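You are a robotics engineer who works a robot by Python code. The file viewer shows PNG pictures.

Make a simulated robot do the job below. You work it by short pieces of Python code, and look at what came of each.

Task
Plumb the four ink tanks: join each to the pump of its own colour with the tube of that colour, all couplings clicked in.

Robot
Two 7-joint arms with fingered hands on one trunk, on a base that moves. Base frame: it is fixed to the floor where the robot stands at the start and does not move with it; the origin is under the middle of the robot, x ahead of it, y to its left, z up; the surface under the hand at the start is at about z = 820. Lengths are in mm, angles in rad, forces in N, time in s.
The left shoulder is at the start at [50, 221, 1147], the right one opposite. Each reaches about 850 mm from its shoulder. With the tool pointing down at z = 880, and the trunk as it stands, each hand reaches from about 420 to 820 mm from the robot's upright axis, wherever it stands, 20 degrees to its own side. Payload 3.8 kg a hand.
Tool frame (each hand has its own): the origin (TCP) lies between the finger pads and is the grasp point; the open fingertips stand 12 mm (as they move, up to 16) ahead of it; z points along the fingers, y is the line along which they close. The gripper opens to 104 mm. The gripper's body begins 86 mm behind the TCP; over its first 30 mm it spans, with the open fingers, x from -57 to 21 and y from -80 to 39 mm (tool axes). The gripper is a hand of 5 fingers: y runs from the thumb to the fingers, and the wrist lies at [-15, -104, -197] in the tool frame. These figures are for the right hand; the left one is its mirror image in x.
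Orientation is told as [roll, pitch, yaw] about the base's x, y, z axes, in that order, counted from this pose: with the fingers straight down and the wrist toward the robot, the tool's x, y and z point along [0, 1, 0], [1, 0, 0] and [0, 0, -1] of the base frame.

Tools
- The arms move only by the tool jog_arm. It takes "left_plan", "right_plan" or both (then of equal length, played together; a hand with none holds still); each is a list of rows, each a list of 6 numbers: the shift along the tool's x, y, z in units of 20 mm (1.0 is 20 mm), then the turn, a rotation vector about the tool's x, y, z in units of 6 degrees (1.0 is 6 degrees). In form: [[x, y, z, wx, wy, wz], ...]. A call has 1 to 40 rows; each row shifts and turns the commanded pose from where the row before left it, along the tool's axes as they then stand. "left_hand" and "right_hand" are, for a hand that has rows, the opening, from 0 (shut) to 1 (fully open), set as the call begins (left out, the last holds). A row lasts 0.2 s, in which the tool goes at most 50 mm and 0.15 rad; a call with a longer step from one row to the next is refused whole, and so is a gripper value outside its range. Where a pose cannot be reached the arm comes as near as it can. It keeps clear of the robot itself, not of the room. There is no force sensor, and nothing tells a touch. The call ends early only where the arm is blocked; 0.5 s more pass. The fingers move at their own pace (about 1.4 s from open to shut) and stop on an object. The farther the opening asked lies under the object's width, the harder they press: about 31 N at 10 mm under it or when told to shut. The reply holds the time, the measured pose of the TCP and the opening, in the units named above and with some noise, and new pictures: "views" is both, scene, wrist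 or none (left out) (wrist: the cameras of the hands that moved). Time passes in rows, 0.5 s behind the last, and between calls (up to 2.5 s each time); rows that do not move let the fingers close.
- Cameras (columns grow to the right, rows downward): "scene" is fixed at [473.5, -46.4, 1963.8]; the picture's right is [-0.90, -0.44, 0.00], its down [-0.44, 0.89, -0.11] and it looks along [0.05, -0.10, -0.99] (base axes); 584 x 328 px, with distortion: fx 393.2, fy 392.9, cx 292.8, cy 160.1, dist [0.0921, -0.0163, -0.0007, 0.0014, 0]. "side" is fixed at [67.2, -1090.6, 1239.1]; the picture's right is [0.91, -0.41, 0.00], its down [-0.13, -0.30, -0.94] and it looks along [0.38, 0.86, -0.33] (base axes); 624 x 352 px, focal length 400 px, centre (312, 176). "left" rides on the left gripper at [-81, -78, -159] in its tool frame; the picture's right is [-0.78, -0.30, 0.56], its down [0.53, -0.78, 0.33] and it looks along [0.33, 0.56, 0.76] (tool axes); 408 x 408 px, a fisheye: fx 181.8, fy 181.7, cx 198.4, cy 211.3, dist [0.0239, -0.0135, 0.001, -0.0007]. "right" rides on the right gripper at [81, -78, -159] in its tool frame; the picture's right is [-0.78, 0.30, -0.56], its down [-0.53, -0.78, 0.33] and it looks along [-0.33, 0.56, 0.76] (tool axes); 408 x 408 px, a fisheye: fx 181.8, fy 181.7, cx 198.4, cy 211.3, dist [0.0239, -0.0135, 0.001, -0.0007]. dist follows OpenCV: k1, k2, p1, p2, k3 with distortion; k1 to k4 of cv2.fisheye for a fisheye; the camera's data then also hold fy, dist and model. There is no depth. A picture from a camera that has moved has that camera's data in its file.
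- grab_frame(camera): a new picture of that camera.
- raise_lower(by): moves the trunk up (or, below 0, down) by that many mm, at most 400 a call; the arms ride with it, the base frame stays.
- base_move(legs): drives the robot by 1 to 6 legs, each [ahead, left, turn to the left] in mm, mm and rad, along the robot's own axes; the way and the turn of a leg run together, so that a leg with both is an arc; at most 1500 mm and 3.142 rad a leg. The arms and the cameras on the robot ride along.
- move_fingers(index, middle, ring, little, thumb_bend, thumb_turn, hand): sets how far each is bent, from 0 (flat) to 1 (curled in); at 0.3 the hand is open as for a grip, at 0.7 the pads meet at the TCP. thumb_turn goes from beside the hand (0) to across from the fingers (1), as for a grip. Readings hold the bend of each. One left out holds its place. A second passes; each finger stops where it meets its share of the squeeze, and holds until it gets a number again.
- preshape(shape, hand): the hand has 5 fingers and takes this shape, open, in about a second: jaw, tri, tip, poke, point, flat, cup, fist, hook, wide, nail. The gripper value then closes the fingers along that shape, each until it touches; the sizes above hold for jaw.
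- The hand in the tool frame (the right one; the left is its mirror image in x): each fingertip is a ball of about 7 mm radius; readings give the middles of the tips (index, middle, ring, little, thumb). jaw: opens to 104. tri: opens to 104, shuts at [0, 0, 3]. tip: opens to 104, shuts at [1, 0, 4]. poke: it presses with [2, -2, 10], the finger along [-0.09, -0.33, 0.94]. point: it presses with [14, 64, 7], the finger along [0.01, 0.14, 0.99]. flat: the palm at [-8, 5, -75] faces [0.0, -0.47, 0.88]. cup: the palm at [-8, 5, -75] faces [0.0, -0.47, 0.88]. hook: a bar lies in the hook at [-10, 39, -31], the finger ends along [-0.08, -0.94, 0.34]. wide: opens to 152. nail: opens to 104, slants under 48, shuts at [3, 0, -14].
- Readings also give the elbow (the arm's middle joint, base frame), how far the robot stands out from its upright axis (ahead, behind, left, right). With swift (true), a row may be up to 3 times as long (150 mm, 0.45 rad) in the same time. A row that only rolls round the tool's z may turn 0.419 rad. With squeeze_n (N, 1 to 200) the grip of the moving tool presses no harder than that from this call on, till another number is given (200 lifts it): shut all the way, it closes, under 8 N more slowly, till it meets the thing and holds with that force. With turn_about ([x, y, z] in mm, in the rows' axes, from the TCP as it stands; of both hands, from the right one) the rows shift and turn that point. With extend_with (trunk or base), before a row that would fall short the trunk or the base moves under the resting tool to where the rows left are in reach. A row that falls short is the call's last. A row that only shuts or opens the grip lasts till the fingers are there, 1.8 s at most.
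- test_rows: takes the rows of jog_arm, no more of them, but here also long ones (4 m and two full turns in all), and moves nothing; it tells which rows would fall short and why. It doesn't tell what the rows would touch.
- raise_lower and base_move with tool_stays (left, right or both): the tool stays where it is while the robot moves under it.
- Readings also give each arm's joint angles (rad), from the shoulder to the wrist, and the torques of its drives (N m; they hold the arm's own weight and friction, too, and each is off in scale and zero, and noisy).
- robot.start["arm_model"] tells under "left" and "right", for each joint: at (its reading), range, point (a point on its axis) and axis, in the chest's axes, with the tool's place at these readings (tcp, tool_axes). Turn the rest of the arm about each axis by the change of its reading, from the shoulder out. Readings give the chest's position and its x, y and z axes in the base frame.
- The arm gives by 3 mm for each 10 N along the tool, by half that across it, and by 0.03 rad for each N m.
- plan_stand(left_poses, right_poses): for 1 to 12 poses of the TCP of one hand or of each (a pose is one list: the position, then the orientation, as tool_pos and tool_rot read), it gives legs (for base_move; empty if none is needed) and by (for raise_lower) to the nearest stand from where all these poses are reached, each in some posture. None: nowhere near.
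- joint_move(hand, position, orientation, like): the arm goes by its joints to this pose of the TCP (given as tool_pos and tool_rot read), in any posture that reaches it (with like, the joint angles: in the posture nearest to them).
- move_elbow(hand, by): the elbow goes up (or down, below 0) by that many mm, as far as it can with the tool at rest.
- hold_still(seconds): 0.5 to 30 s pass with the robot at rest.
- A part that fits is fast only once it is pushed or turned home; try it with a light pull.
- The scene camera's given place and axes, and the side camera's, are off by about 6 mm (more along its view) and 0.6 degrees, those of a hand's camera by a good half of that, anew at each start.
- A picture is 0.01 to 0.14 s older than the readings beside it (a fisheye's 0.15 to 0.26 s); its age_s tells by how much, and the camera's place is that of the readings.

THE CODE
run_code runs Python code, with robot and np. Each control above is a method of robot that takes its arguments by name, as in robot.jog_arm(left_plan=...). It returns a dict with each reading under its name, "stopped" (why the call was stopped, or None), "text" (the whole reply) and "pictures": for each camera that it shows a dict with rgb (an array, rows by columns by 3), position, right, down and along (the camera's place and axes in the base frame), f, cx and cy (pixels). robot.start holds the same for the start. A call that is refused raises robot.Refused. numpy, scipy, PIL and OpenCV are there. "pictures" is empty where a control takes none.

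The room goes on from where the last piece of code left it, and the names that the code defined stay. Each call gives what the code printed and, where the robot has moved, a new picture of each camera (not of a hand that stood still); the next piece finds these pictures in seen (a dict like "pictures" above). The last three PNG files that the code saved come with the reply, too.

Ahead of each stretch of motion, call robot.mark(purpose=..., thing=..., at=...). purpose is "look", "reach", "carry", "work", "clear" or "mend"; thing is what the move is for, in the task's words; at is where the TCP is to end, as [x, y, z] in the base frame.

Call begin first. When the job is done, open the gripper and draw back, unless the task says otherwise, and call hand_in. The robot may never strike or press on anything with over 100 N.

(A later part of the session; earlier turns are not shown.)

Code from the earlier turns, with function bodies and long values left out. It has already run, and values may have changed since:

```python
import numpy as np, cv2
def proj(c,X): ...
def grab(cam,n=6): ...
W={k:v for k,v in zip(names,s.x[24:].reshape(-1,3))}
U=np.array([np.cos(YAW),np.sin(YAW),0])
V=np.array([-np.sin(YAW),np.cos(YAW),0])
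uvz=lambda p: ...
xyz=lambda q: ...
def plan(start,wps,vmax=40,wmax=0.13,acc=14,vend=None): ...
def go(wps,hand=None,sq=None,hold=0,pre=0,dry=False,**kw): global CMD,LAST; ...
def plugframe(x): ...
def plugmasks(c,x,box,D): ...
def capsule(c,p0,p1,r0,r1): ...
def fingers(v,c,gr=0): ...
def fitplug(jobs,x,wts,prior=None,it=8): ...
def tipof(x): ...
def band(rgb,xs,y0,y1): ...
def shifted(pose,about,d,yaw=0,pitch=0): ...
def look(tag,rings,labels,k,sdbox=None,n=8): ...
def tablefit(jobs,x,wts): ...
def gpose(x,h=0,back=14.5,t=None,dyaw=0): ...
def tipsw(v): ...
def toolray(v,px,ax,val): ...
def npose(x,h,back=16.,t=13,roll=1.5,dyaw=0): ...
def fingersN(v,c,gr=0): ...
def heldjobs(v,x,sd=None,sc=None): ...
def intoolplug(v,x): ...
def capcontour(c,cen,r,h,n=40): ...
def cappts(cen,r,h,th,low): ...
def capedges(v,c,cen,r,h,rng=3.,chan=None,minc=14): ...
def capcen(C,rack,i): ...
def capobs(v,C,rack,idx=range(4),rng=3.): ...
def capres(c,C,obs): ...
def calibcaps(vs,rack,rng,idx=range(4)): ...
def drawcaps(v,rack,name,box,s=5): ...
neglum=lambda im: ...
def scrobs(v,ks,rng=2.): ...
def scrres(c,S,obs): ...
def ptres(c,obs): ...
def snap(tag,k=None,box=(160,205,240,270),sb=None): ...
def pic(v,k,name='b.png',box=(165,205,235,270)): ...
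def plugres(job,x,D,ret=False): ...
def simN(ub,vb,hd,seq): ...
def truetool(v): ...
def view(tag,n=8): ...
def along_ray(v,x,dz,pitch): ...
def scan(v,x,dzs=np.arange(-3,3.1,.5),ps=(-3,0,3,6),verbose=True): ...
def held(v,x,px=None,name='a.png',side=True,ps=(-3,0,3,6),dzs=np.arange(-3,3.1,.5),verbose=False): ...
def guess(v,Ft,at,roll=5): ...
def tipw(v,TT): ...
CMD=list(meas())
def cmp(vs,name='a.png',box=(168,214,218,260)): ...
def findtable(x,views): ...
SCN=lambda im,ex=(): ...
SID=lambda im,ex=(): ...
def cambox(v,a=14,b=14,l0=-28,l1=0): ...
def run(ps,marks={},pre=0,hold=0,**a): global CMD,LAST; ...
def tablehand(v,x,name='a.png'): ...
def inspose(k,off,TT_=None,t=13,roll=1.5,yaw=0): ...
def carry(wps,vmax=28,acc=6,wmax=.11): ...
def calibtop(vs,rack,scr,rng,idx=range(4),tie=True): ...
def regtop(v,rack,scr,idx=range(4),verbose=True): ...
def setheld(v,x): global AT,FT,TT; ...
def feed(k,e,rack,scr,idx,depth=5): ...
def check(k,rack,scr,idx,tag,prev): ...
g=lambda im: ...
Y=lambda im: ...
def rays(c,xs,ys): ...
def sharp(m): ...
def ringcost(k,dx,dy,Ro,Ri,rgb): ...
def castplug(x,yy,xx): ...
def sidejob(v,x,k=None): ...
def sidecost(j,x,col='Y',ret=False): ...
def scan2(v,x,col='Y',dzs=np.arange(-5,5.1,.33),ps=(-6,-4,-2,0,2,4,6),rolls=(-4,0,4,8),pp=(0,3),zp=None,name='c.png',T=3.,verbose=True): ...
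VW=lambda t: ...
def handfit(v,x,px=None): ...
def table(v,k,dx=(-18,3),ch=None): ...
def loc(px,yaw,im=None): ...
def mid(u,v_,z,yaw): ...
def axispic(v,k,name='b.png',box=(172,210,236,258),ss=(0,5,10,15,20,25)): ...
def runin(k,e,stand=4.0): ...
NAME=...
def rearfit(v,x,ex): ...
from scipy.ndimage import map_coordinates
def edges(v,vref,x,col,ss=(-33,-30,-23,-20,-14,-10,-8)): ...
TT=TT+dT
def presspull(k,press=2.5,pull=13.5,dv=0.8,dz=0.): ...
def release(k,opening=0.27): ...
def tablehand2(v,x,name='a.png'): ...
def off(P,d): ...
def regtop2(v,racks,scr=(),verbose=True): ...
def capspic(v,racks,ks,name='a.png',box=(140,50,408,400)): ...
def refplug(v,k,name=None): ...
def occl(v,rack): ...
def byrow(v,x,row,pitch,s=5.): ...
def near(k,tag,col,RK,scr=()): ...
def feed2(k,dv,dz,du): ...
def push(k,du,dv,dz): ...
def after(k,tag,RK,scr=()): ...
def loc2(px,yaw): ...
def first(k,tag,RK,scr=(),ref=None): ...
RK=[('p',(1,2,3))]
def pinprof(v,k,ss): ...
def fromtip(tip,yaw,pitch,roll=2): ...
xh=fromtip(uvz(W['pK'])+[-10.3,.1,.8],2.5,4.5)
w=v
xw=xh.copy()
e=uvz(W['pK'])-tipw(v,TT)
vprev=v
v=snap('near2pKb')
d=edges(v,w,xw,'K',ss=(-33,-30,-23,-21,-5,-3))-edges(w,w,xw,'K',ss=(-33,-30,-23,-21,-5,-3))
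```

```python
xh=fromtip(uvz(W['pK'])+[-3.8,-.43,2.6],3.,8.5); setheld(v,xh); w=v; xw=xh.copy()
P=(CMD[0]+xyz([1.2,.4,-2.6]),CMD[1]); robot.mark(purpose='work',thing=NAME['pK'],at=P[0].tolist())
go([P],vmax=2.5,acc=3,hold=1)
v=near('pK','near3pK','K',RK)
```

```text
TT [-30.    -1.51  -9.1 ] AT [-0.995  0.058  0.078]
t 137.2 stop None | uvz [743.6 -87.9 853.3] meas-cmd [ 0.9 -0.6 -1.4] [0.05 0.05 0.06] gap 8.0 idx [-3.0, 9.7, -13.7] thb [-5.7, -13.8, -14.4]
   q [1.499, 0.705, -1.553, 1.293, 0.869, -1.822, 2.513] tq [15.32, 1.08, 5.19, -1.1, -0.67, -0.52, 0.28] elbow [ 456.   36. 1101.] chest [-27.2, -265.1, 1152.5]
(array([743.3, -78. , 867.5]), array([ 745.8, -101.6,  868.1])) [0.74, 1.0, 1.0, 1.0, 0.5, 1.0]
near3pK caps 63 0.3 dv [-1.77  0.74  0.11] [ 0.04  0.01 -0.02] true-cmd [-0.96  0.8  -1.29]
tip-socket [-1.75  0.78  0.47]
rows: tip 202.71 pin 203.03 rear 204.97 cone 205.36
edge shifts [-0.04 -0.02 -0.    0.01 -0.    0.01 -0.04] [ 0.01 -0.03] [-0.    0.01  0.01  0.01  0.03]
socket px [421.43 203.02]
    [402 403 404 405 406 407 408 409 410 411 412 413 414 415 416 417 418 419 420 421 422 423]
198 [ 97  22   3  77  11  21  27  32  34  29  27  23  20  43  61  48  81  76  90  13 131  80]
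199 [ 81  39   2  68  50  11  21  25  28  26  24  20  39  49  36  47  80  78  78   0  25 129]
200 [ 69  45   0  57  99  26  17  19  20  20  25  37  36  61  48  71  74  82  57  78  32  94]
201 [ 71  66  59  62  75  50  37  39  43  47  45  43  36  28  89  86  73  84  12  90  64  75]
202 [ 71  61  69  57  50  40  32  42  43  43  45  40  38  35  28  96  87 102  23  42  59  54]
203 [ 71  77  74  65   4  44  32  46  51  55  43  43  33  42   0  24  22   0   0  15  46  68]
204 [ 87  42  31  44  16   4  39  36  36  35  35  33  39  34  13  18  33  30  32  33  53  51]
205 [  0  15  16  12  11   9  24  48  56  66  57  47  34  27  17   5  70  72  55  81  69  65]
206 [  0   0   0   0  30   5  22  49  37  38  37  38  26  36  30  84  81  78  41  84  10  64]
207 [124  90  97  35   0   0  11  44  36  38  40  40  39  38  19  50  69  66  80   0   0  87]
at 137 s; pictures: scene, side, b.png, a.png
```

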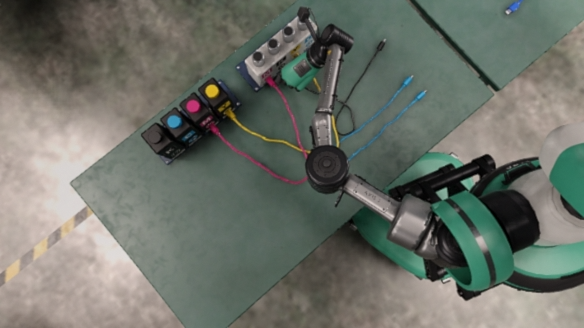

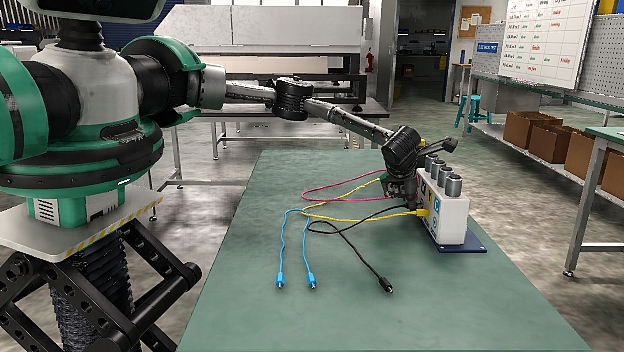

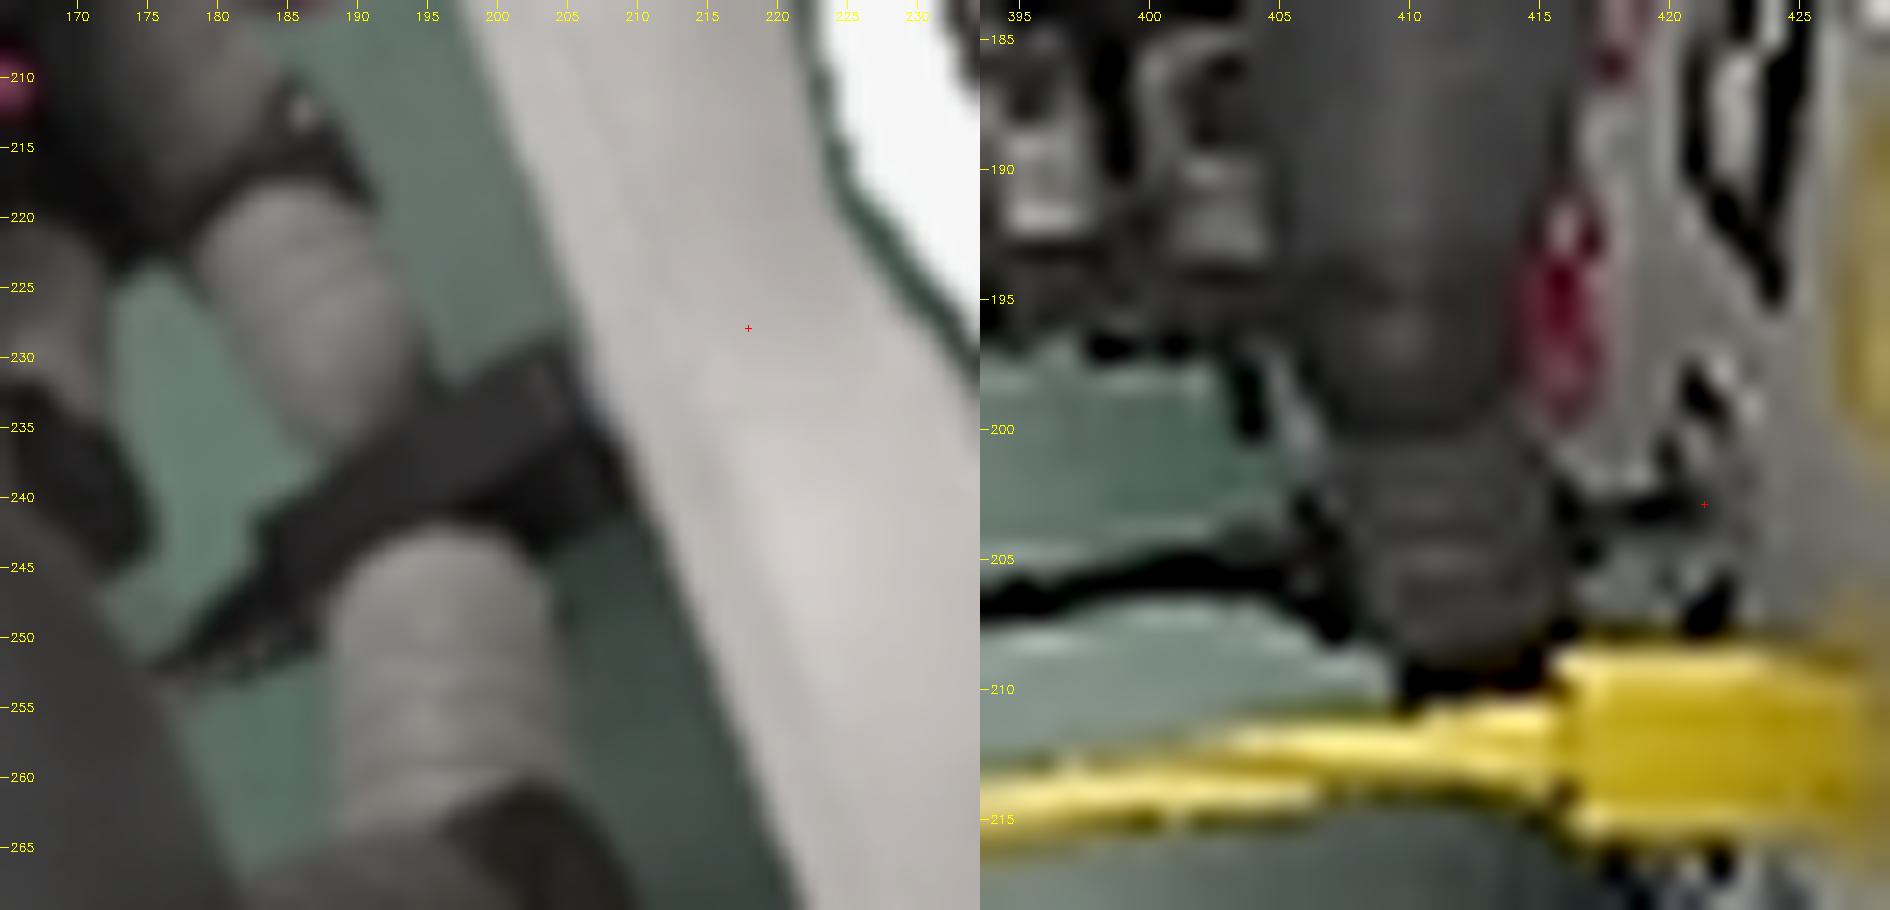

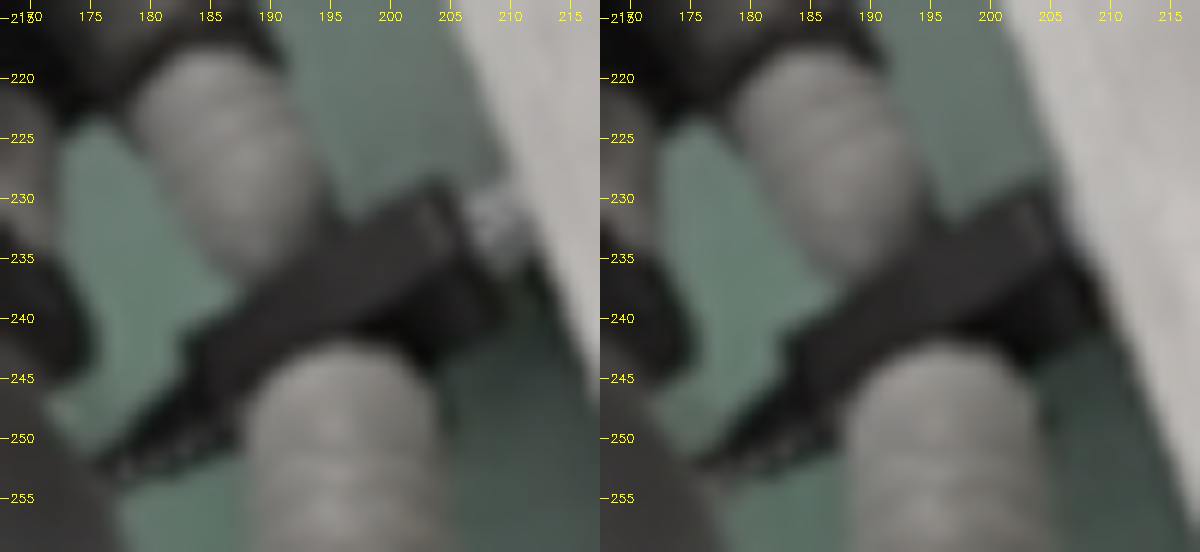

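```python
P1=(CMD[0]+xyz([0.1,-1.0,.55]),CMD[1]); P2=(CMD[0]+xyz([6.0,-1.05,.7]),CMD[1])
robot.mark(purpose='work',thing=NAME['pK'],at=P2[0].tolist())
ps=plan(CMD,[P1],vmax=2,acc=4)+plan(P1,[P2],vmax=2.0,acc=1.5)[1:]; run(ps,hold=1)
v=near('pK','fedpK','K',RK)
```

```text
t 138.6 stop None | uvz [745.5 -88.7 855.3] meas-cmd [-3.2 -0.4 -0.1] [0.05 0.05 0.06] gap 8.5 idx [-3.0, 9.7, -13.7] thb [-2.2, -12.9, -16.2]
   q [1.501, 0.693, -1.552, 1.271, 0.866, -1.817, 2.501] tq [16.08, 1.53, 5.6, -1.62, -1.58, 0.34, 0.32] elbow [ 458.   35. 1096.] chest [-28.9, -263.2, 1151.3]
(array([745.3, -79.4, 868.9]), array([ 744. , -102.1,  870.5])) [0.74, 1.0, 1.0, 1.0, 0.5, 1.0]
fedpK caps 58 0.28 dv [-0.49  0.37 -0.37] [ 0.03  0.   -0.01] true-cmd [-3.66  0.05 -1.1 ]
tip-socket [ 1.54 -0.98  1.37]
rows: tip 202.66 pin 202.98 rear 204.93 cone 205.32
edge shifts [ 1.62  1.62  0.98  1.02  1.6  -0.35 -0.57] [1.13 1.05] [ 0.95  0.36 -0.39  2.37  0.4 ]
socket px [421.43 203.02]
    [402 403 404 405 406 407 408 409 410 411 412 413 414 415 416 417 418 419 420 421 422 423]
198 [ 84  85  57  63  34  10  19  24  27  29  26  24  20  32  64  40  75  71  79  16 128  76]
199 [ 64  71  66   0  30  46  11  17  21  22  22  18  21  39  37  25  77  71  70   0  28 122]
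200 [ 66  67  78  35  21  64  27  23  17  16  16  29  38  30  55  70  63  75  53  72  30  91]
201 [ 66  67  71  77  72  62  29  43  41  43  40  38  33  28  64  87  59  70  12  84  63  74]
202 [ 67  67  74  66  19   1  32  39  36  36  35  30  40  29  33  43  69  71  12  57  57  54]
203 [ 79  92  52  64  28   2  26  40  36  40  39  36  31  24  24   0  59  56  47  26  43  69]
204 [ 32  18  54  38  20  10  26  43  31  29  28  27  23  34  21   0  28  39  25  23  59  68]
205 [  0   6  13  27  13   5   6  51  44  47  49  40  32  20  38   0  27  29  20  14  56  91]
206 [118  15  27   0   1   0   0  70  28  28  31  30  28  15  56   0  63  62  45  67  14  67]
207 [113 114 118 133  85   0   0  15  60  29  26  37  28  45  30  13  61  48  68   0   0  77]
at 139 s; pictures: scene, side, b.png, a.png
```

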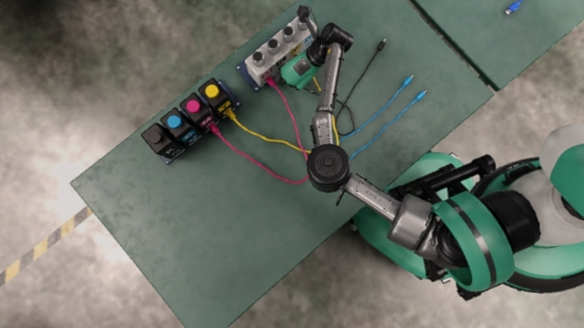

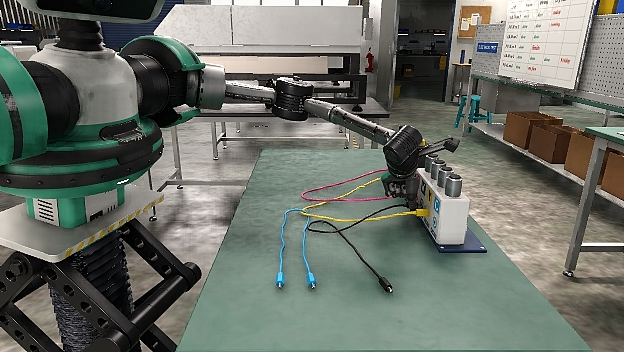

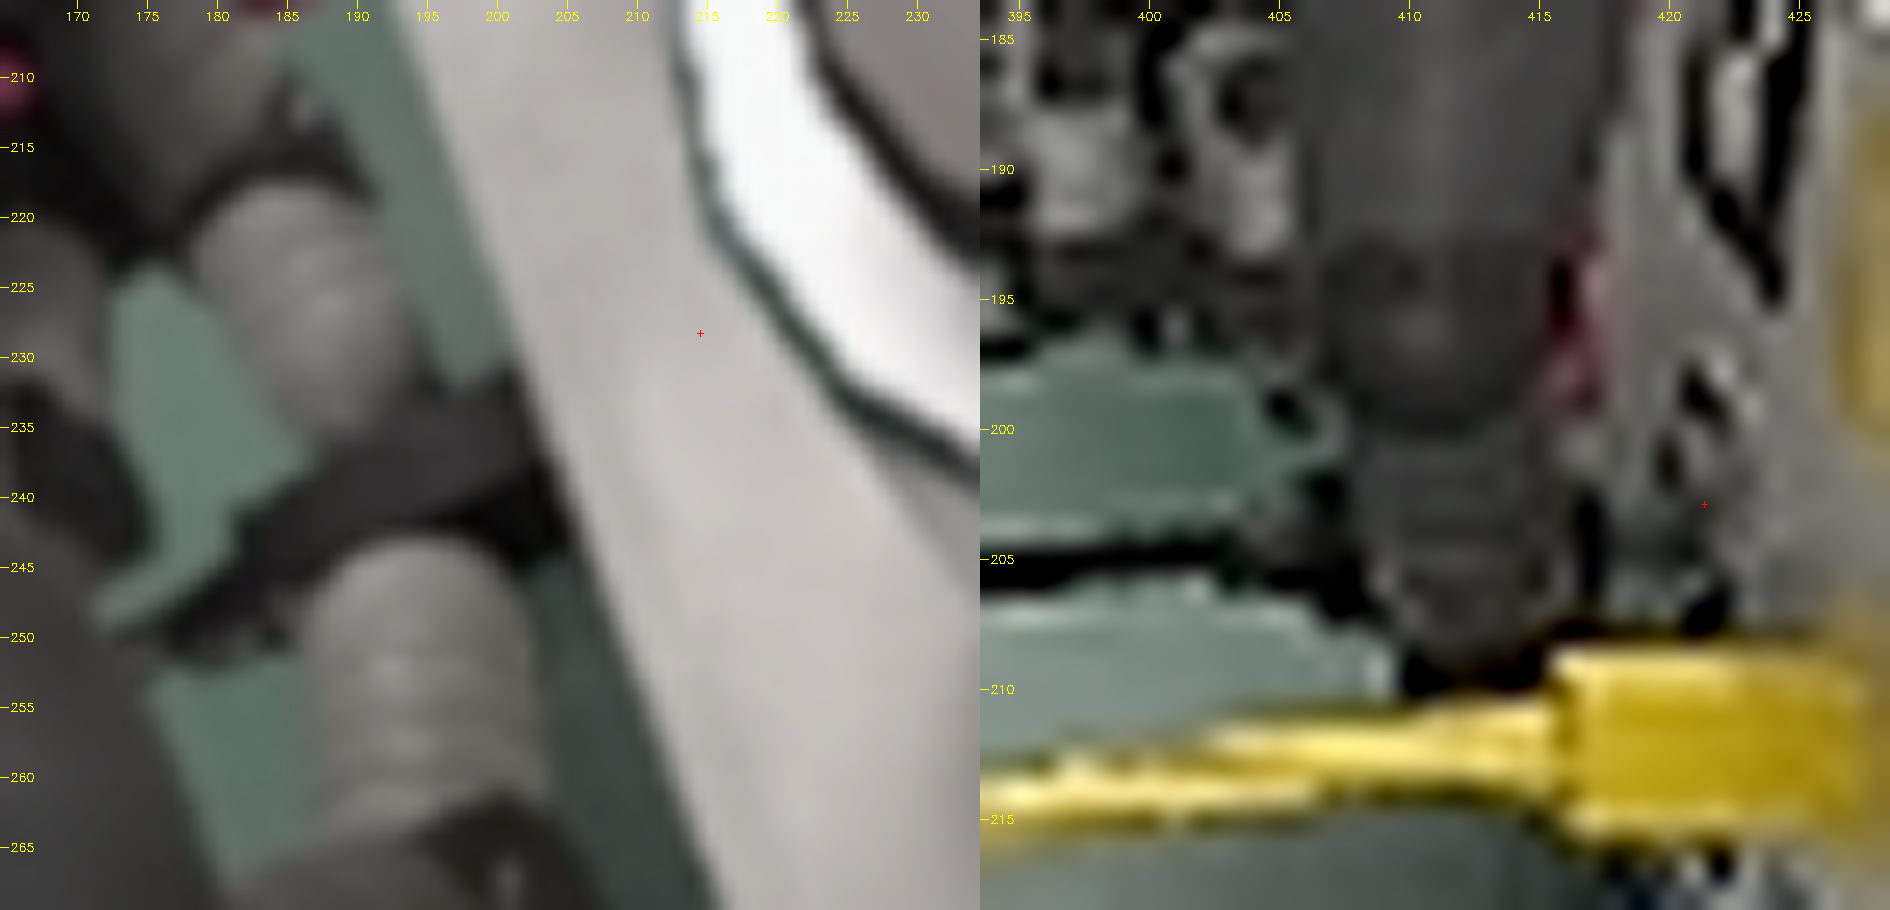

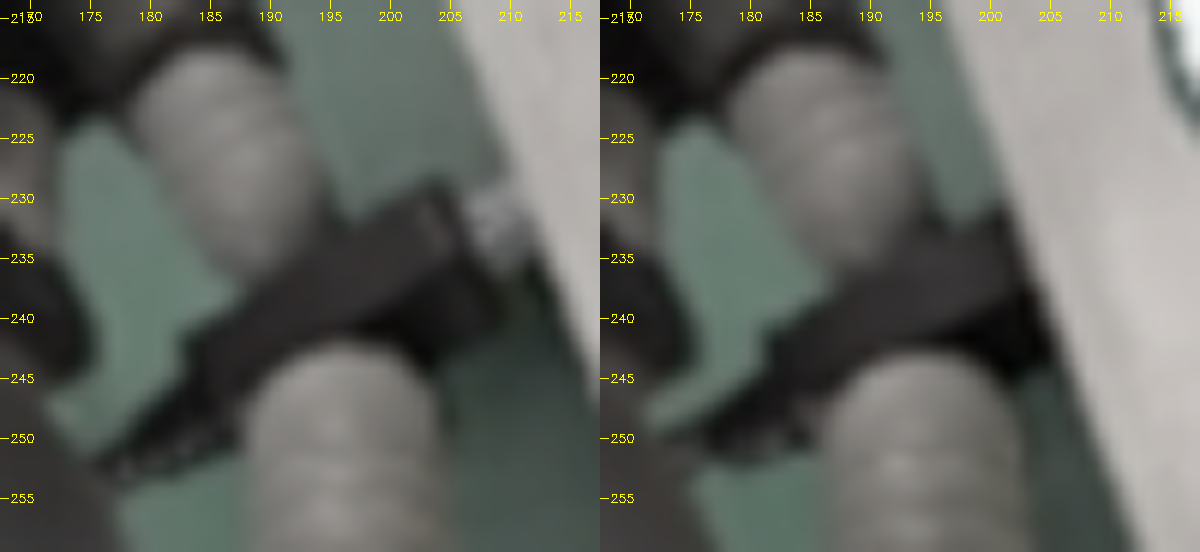

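```python
P=(CMD[0]+xyz([-6.2,1.2,1.5]),CMD[1]); robot.mark(purpose='mend',thing=NAME['pK'],at=P[0].tolist())
go([(CMD[0]+xyz([-3.5,.2,.2]),CMD[1]),P],vmax=3.5,acc=3.5,hold=2)
v=near('pK','backpK','K',RK); pinprof(v,'pK',(-12.5,-11.5,-10.5,-9.5)); axispic(v,'pK','c.png',ss=(0,4,8,11,14,20,26,32,38,44));
```

```text
t 139.6 stop None | uvz [742.  -88.2 855.6] meas-cmd [-0.4 -1.  -1.3] [0.05 0.05 0.06] gap 8.5 idx [-3.0, 9.7, -13.7] thb [-2.6, -13.7, -14.9]
   q [1.497, 0.71, -1.548, 1.302, 0.866, -1.826, 2.512] tq [15.34, 1.15, 5.23, -1.38, -0.49, -0.45, 0.22] elbow [ 459.   39. 1097.] chest [-27.7, -264.8, 1152.4]
(array([742.3, -78.8, 868.9]), array([ 741.6, -102.2,  869.3])) [0.74, 1.0, 1.0, 1.0, 0.5, 1.0]
backpK caps 63 0.25 dv [-0.7   1.15  0.64] [ 0.04 -0.    0.01] true-cmd [-0.75  0.25 -1.58]
tip-socket [-1.76  0.43  2.41]
rows: tip 202.02 pin 202.34 rear 204.30 cone 204.69
edge shifts [ 1.46  1.24  0.65  1.17  0.89 -0.47 -0.4 ] [1.02 0.79] [ 0.73  0.25 -0.36  4.94  0.34]
socket px [421.43 203.02]
    [402 403 404 405 406 407 408 409 410 411 412 413 414 415 416 417 418 419 420 421 422 423]
198 [ 92   2   4  76   5  22  26  31  28  27  21  33  44  38  47  41  71  71  91  10 137  81]
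199 [ 78  37   0 112  42  27  21  22  22  23  36  48  49  47  21  44  69  79  77   0  22 134]
200 [ 68  71  39  80  54  48  43  43  43  49  46  38  38  63  43  65  71  80  57  80  30  98]
201 [ 65  57  64  73  41  39  46  42  42  41  43  38  36  60  73  80  69  79   8  90  66  74]
202 [ 83  67  61  36  53  53  59  58  70  55  49  41  34  18  18  75  71  84  12  59  54  92]
203 [ 38  24  47   1   0  65  43  40  41  38  36  29  33   0   2 115  79  77  14  29  46  64]
204 [ 43  32  28   8   3  40  51  51  46  51  47  34  19 166   0  47  40  53  23  52  62  51]
205 [  0   0   9   1   1  27  55  50  51  45  43  37  22  22   0  37  78  85  27  95  79  67]
206 [111 117  81   2   0  79  31  52  39  39  40  30  45  44  45  52 100  92  54 100  14  68]
207 [114 115 126  56   0   0  60  43  41  39  34  22  30  23  24  71 100  84  95   0   0  97]
[[-12.5    2.52  -4.04  -0.76   3.66  -5.13  -0.73]
 [-11.5    2.41  -4.07  -0.83   2.32  -2.78  -0.23]
 [-10.5    1.91  -3.82  -0.95   2.03  -1.62   0.2 ]
 [ -9.5    1.75   0.     0.87   2.71  -4.46  -0.87]]
at 140 s; pictures: scene, side, b.png, a.png, c.png
```

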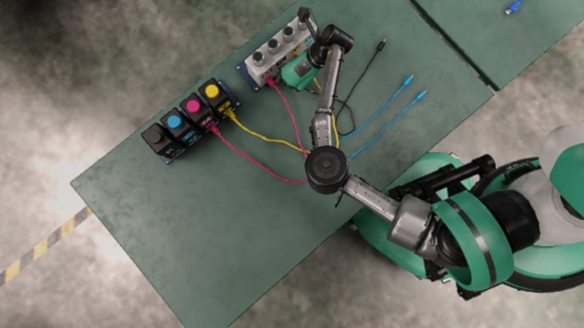

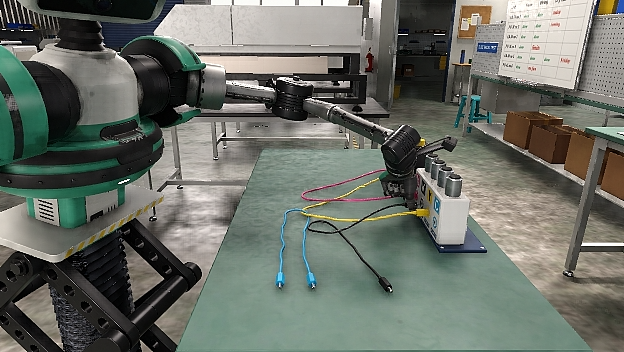

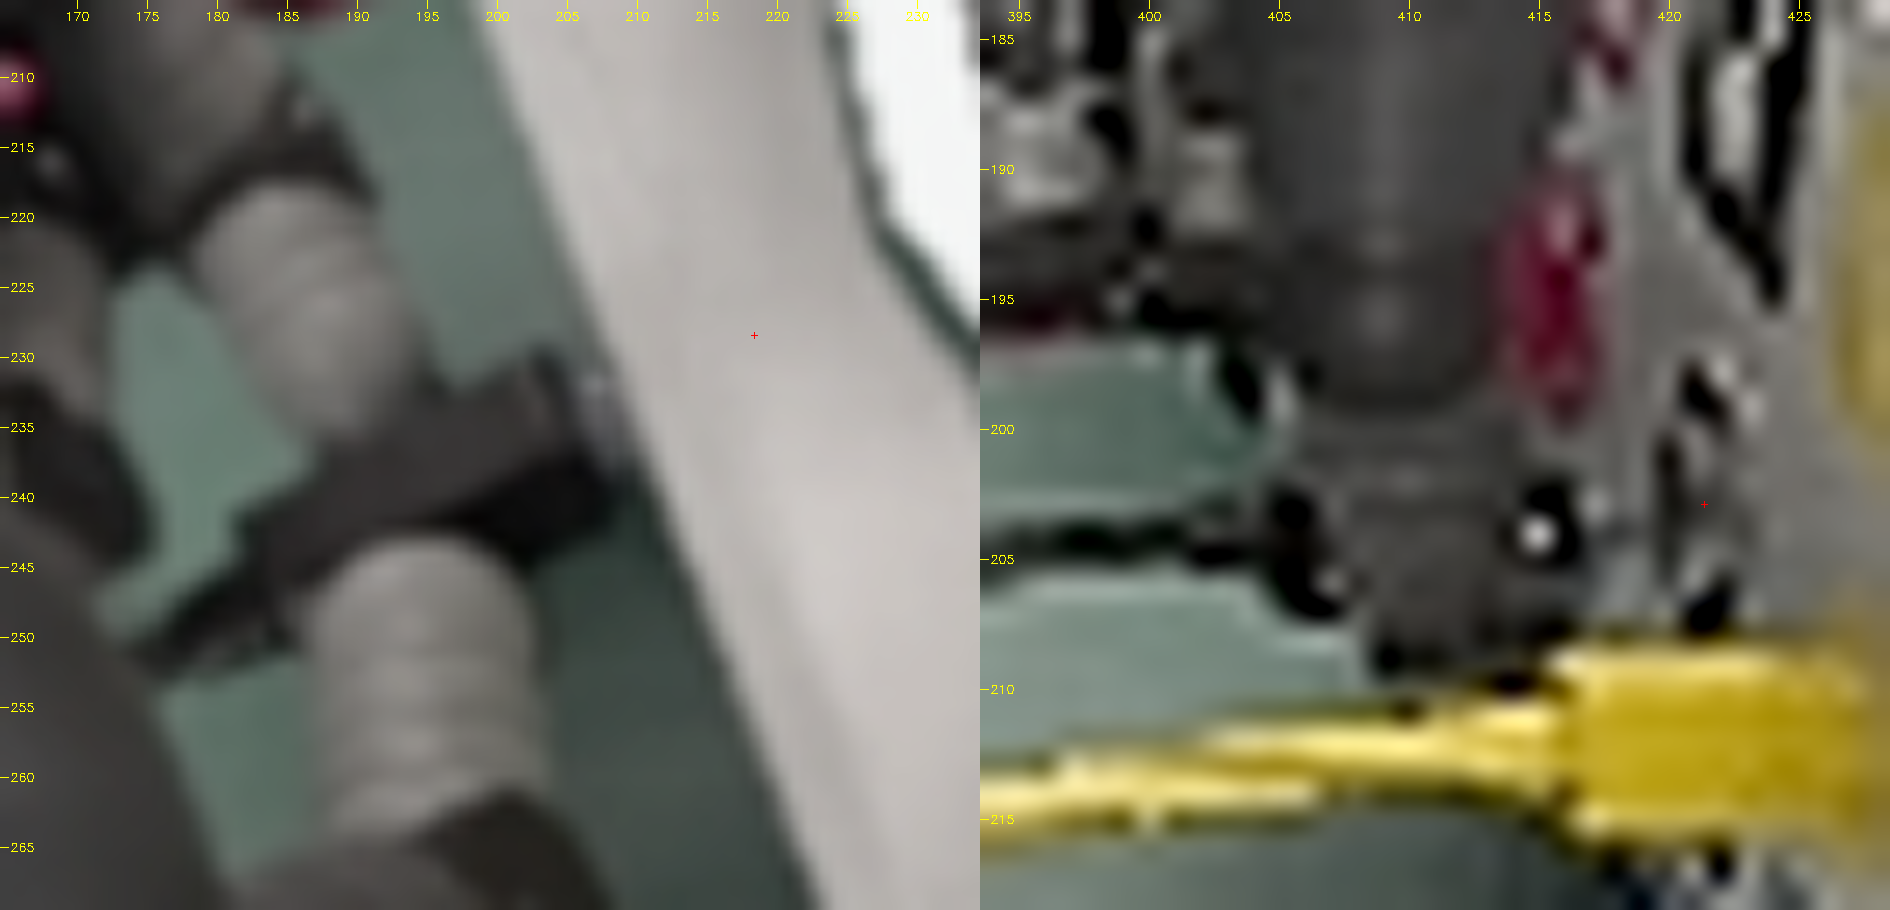

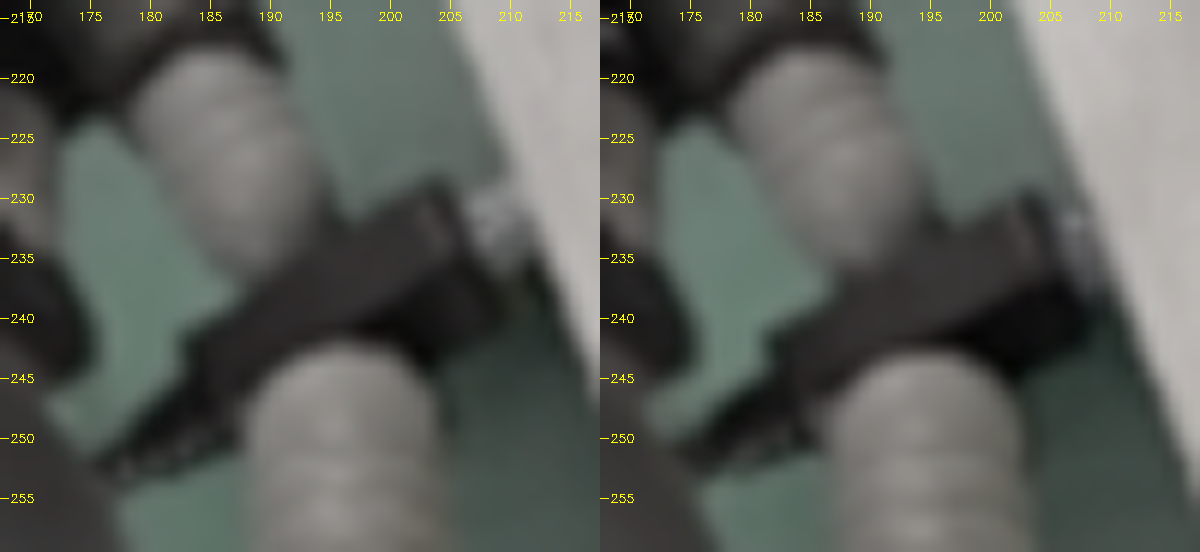

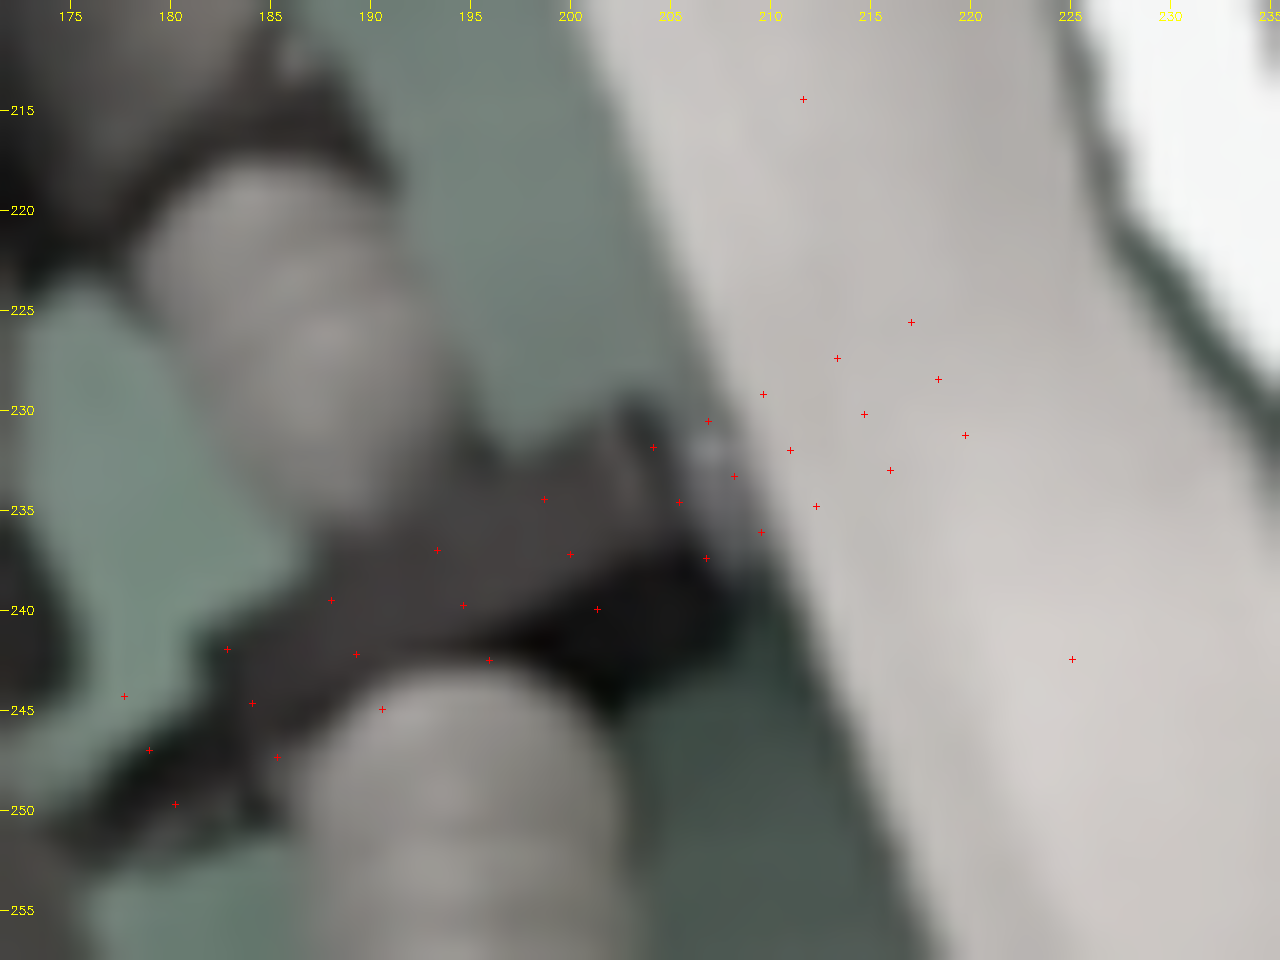

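```python
def wiggle(k,dv,dz,gap,r=1.0,n=9,adv=.2,then=2.2,ph=0.):
    c0=CMD[0]+xyz([gap,dv,dz]); R_=CMD[1]
    ps=plan(CMD,[(CMD[0]+xyz([gap*.4,dv*.9,dz*.9]),R_),(c0,R_)],vmax=2.5,acc=3)
    for i in range(1,n+1):
        rr=r*min(1,i/2.,(n+1-i)/1.5); th=ph+i*2*np.pi/6; ps.append((c0+xyz([adv*i,rr*np.cos(th),rr*np.sin(th)]),R_))
    ps+=[(c0+xyz([adv*n+then*q,0,0]),R_) for q in (.4,1)]
    robot.mark(purpose='work',thing=NAME[k],at=ps[-1][0].tolist()); run(ps,hold=1)
xh=fromtip(uvz(W['pK'])+[-3.0,.15,-1.07],1.3,2.); setheld(v,xh); w=v; xw=xh.copy()
wiggle('pK',-.15,1.1,3.4)
v=near('pK','fed2pK','K',RK)
```

```text
TT [-28.01  -1.89  -5.99] AT [-0.981  0.023  0.192]
t 142.9 stop None | uvz [749.8 -88.4 858.1] meas-cmd [-0.1 -1.1  0.1] [ 0.1  -0.01 -0.06] gap 8.5 idx [-3.0, 9.7, -13.7] thb [-4.1, -13.4, -15.3]
   q [1.501, 0.689, -1.543, 1.26, 0.86, -1.819, 2.491] tq [16.46, 1.0, 5.48, -2.66, -1.39, 0.01, 0.36] elbow [ 458.   32. 1093.] chest [-29.1, -265.0, 1152.0]
(array([749. , -79.1, 871.9]), array([ 749.7, -102.3,  873.1])) [0.74, 1.0, 1.0, 1.0, 0.5, 1.0]
fed2pK caps 53 0.19 dv [-1.29  0.82 -0.26] [0.01 0.   0.03] true-cmd [-2.   -0.29 -0.56]
tip-socket [ 3.15 -0.57  1.04]
rows: tip 202.72 pin 202.80 rear 203.25 cone 203.35
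edge shifts [-0.23 -0.24 -0.18 -0.47 -0.56  0.26 -0.95] [-0.31 -0.51] [0.11 0.18 0.3  0.03 4.88]
socket px [421.43 203.02]
    [402 403 404 405 406 407 408 409 410 411 412 413 414 415 416 417 418 419 420 421 422 423]
198 [ 68  68  73  77  10  15 102  28  19  22  25  25  23  22  32  44  96  81  92  15 115  79]
199 [ 64  65  63  70  38   5  72  49  34  28  26  26  33  43  37  21 100  79  82   0  23 114]
200 [ 66  67  63  65  73  68  57  24  33  40  44  45  43  40  35  28  78  89  56  75  36  71]
201 [ 67  64  62  64  60  50  46  57  35  37  39  41  50  46  42  28  28 117  17  86  56  53]
202 [ 63  63  68  65  85  39  10  13  42  37  46  43  43  42  38  32  13  50  39  34  57  28]
203 [105 102  53  65  72  65   6  14  29  34  37  38  35  31  46  34  24  20  18   7  39  57]
204 [  5   3   0  42  19  25   8  17  26  30  40  39  40  38  32  26  33  25  75  70  60  47]
205 [ 27  63  22   0   0   2   8   8  27  19  38  37  33  32  28  42  41  70  26  68  57  56]
206 [111 114 110 117 116 111   0   0   0  52  48  40  35  32  25  26  16  68  47  70  12  58]
207 [ 97  93  99  96  95  97  92  37  42  31  30  29  19  23  12   9   0  48  81   0   0  84]
at 143 s; pictures: scene, left, side, b.png, a.png
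```

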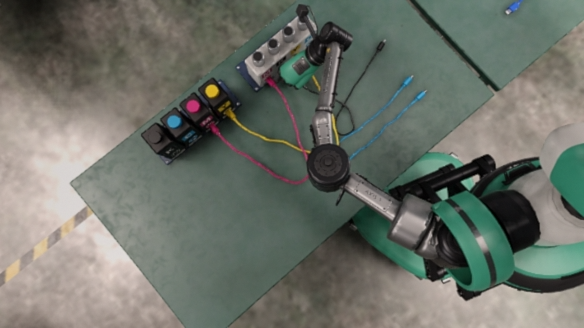

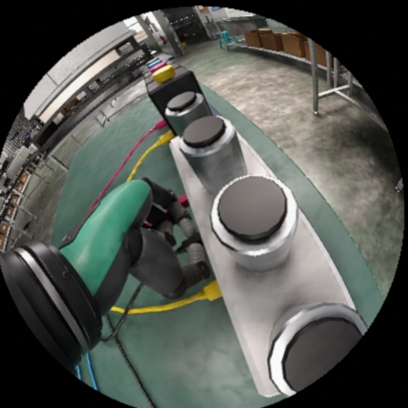

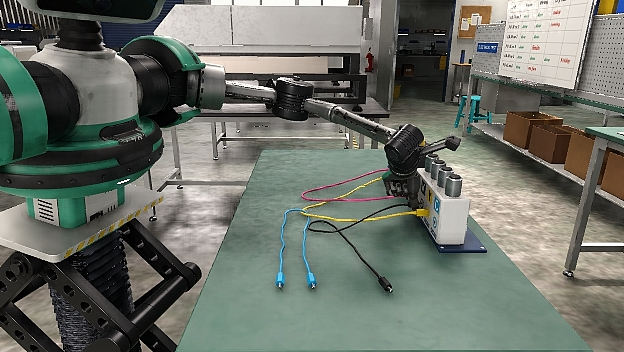

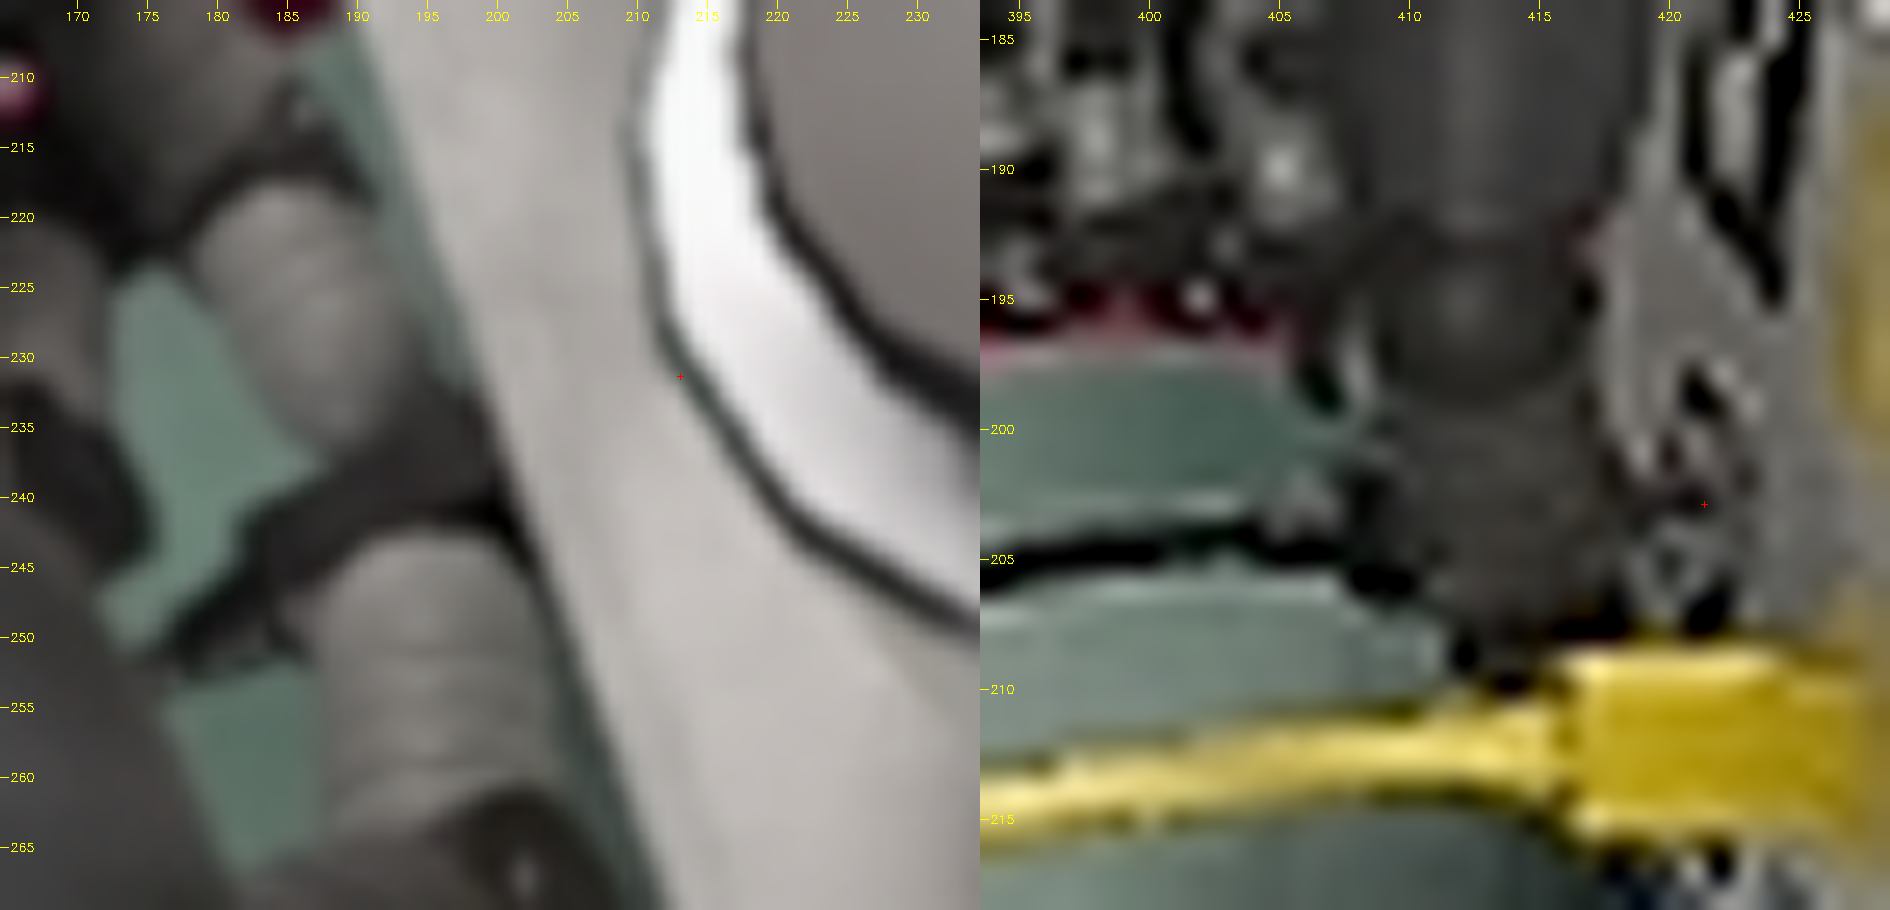

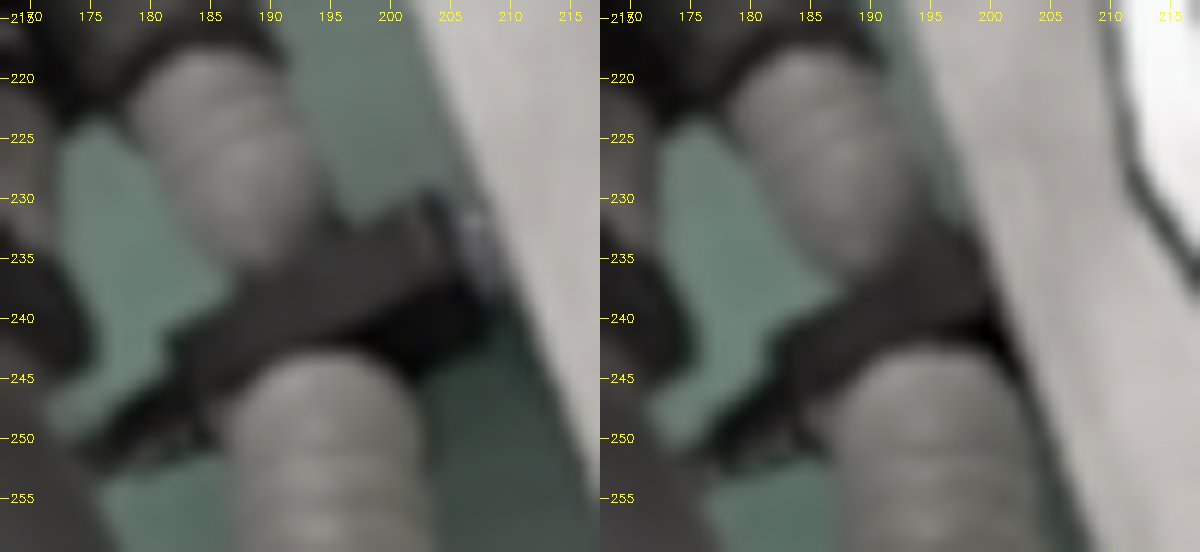

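```python
push('pK',15.8,-.3,1.0)
v=after('pK','inpK',RK)
```

```text
t 145.1 stop None | uvz [760.7 -89.  859.2] meas-cmd [-5.  -1.4  0.2] [0.22 0.11 0.23] gap 5.9 idx [-2.8, 10.6, -13.0] thb [0.4, -12.7, -14.7]
   q [1.504, 0.651, -1.539, 1.176, 0.85, -1.796, 2.45] tq [20.79, 0.63, 7.1, -2.16, -2.77, 2.57, 0.66] elbow [ 462.   22. 1095.] chest [-30.3, -263.0, 1152.9]
(array([759.3, -78. , 872.3]), array([ 755.8, -101.3,  872.5])) [0.74, 1.0, 1.0, 1.0, 0.5, 1.0]
inpK caps 52 0.13 dv [-0.62  1.22  0.01] [0.01 0.   0.01] true-cmd [-6.8   0.68 -0.25]
tip-socket (no slip) [14.17  0.14  2.32] flush rear col 410.54
socket px [421.43 203.02]
    [402 403 404 405 406 407 408 409 410 411 412 413 414 415 416 417 418 419 420 421 422 423]
198 [ 66  63  68  67  46  40  41  41  40  11  91  47  30  20  17  18  20  30  26  14  77  62]
199 [ 64  64  61  59  64  53  54  48  49  41  75  64  35  46  42  44  42  39  25  20  16  83]
200 [ 62  66  64  58  46  51  43  44  51   1   8  32  32  41  35  36  35  32  29  15  51  81]
201 [ 66  69  69  72  65  55  54  45  47   3   8  37  34  43  45  45  39  39  25  22   0  76]
202 [ 58  47  47  41  43  20  40  44  57   7  14  31  35  33  35  34  35  32  31  18   0  63]
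203 [  3   2   2   2   3   2  25  17  22   0  12   5  32  39  50  57  47  37  25  17   0  42]
204 [ 57  53  77  64  74  17   0   0   0  17  10   2  51  32  34  32  33  33  18  42   0  47]
205 [110  93  96  93  95  96 103 102  75   0  16  15  45  44  39  35  38  31  42  33  53  48]
206 [103 107  99  94  96  92  84  80  87  50  15  12   7  37  30  21  26  22  17  15  18  59]
207 [106 102  95  92  91  89  82  79  80  93   7  63  13  18  14   6   8   3   3   3   0  88]
at 145 s; pictures: scene, left, side, b.png
```

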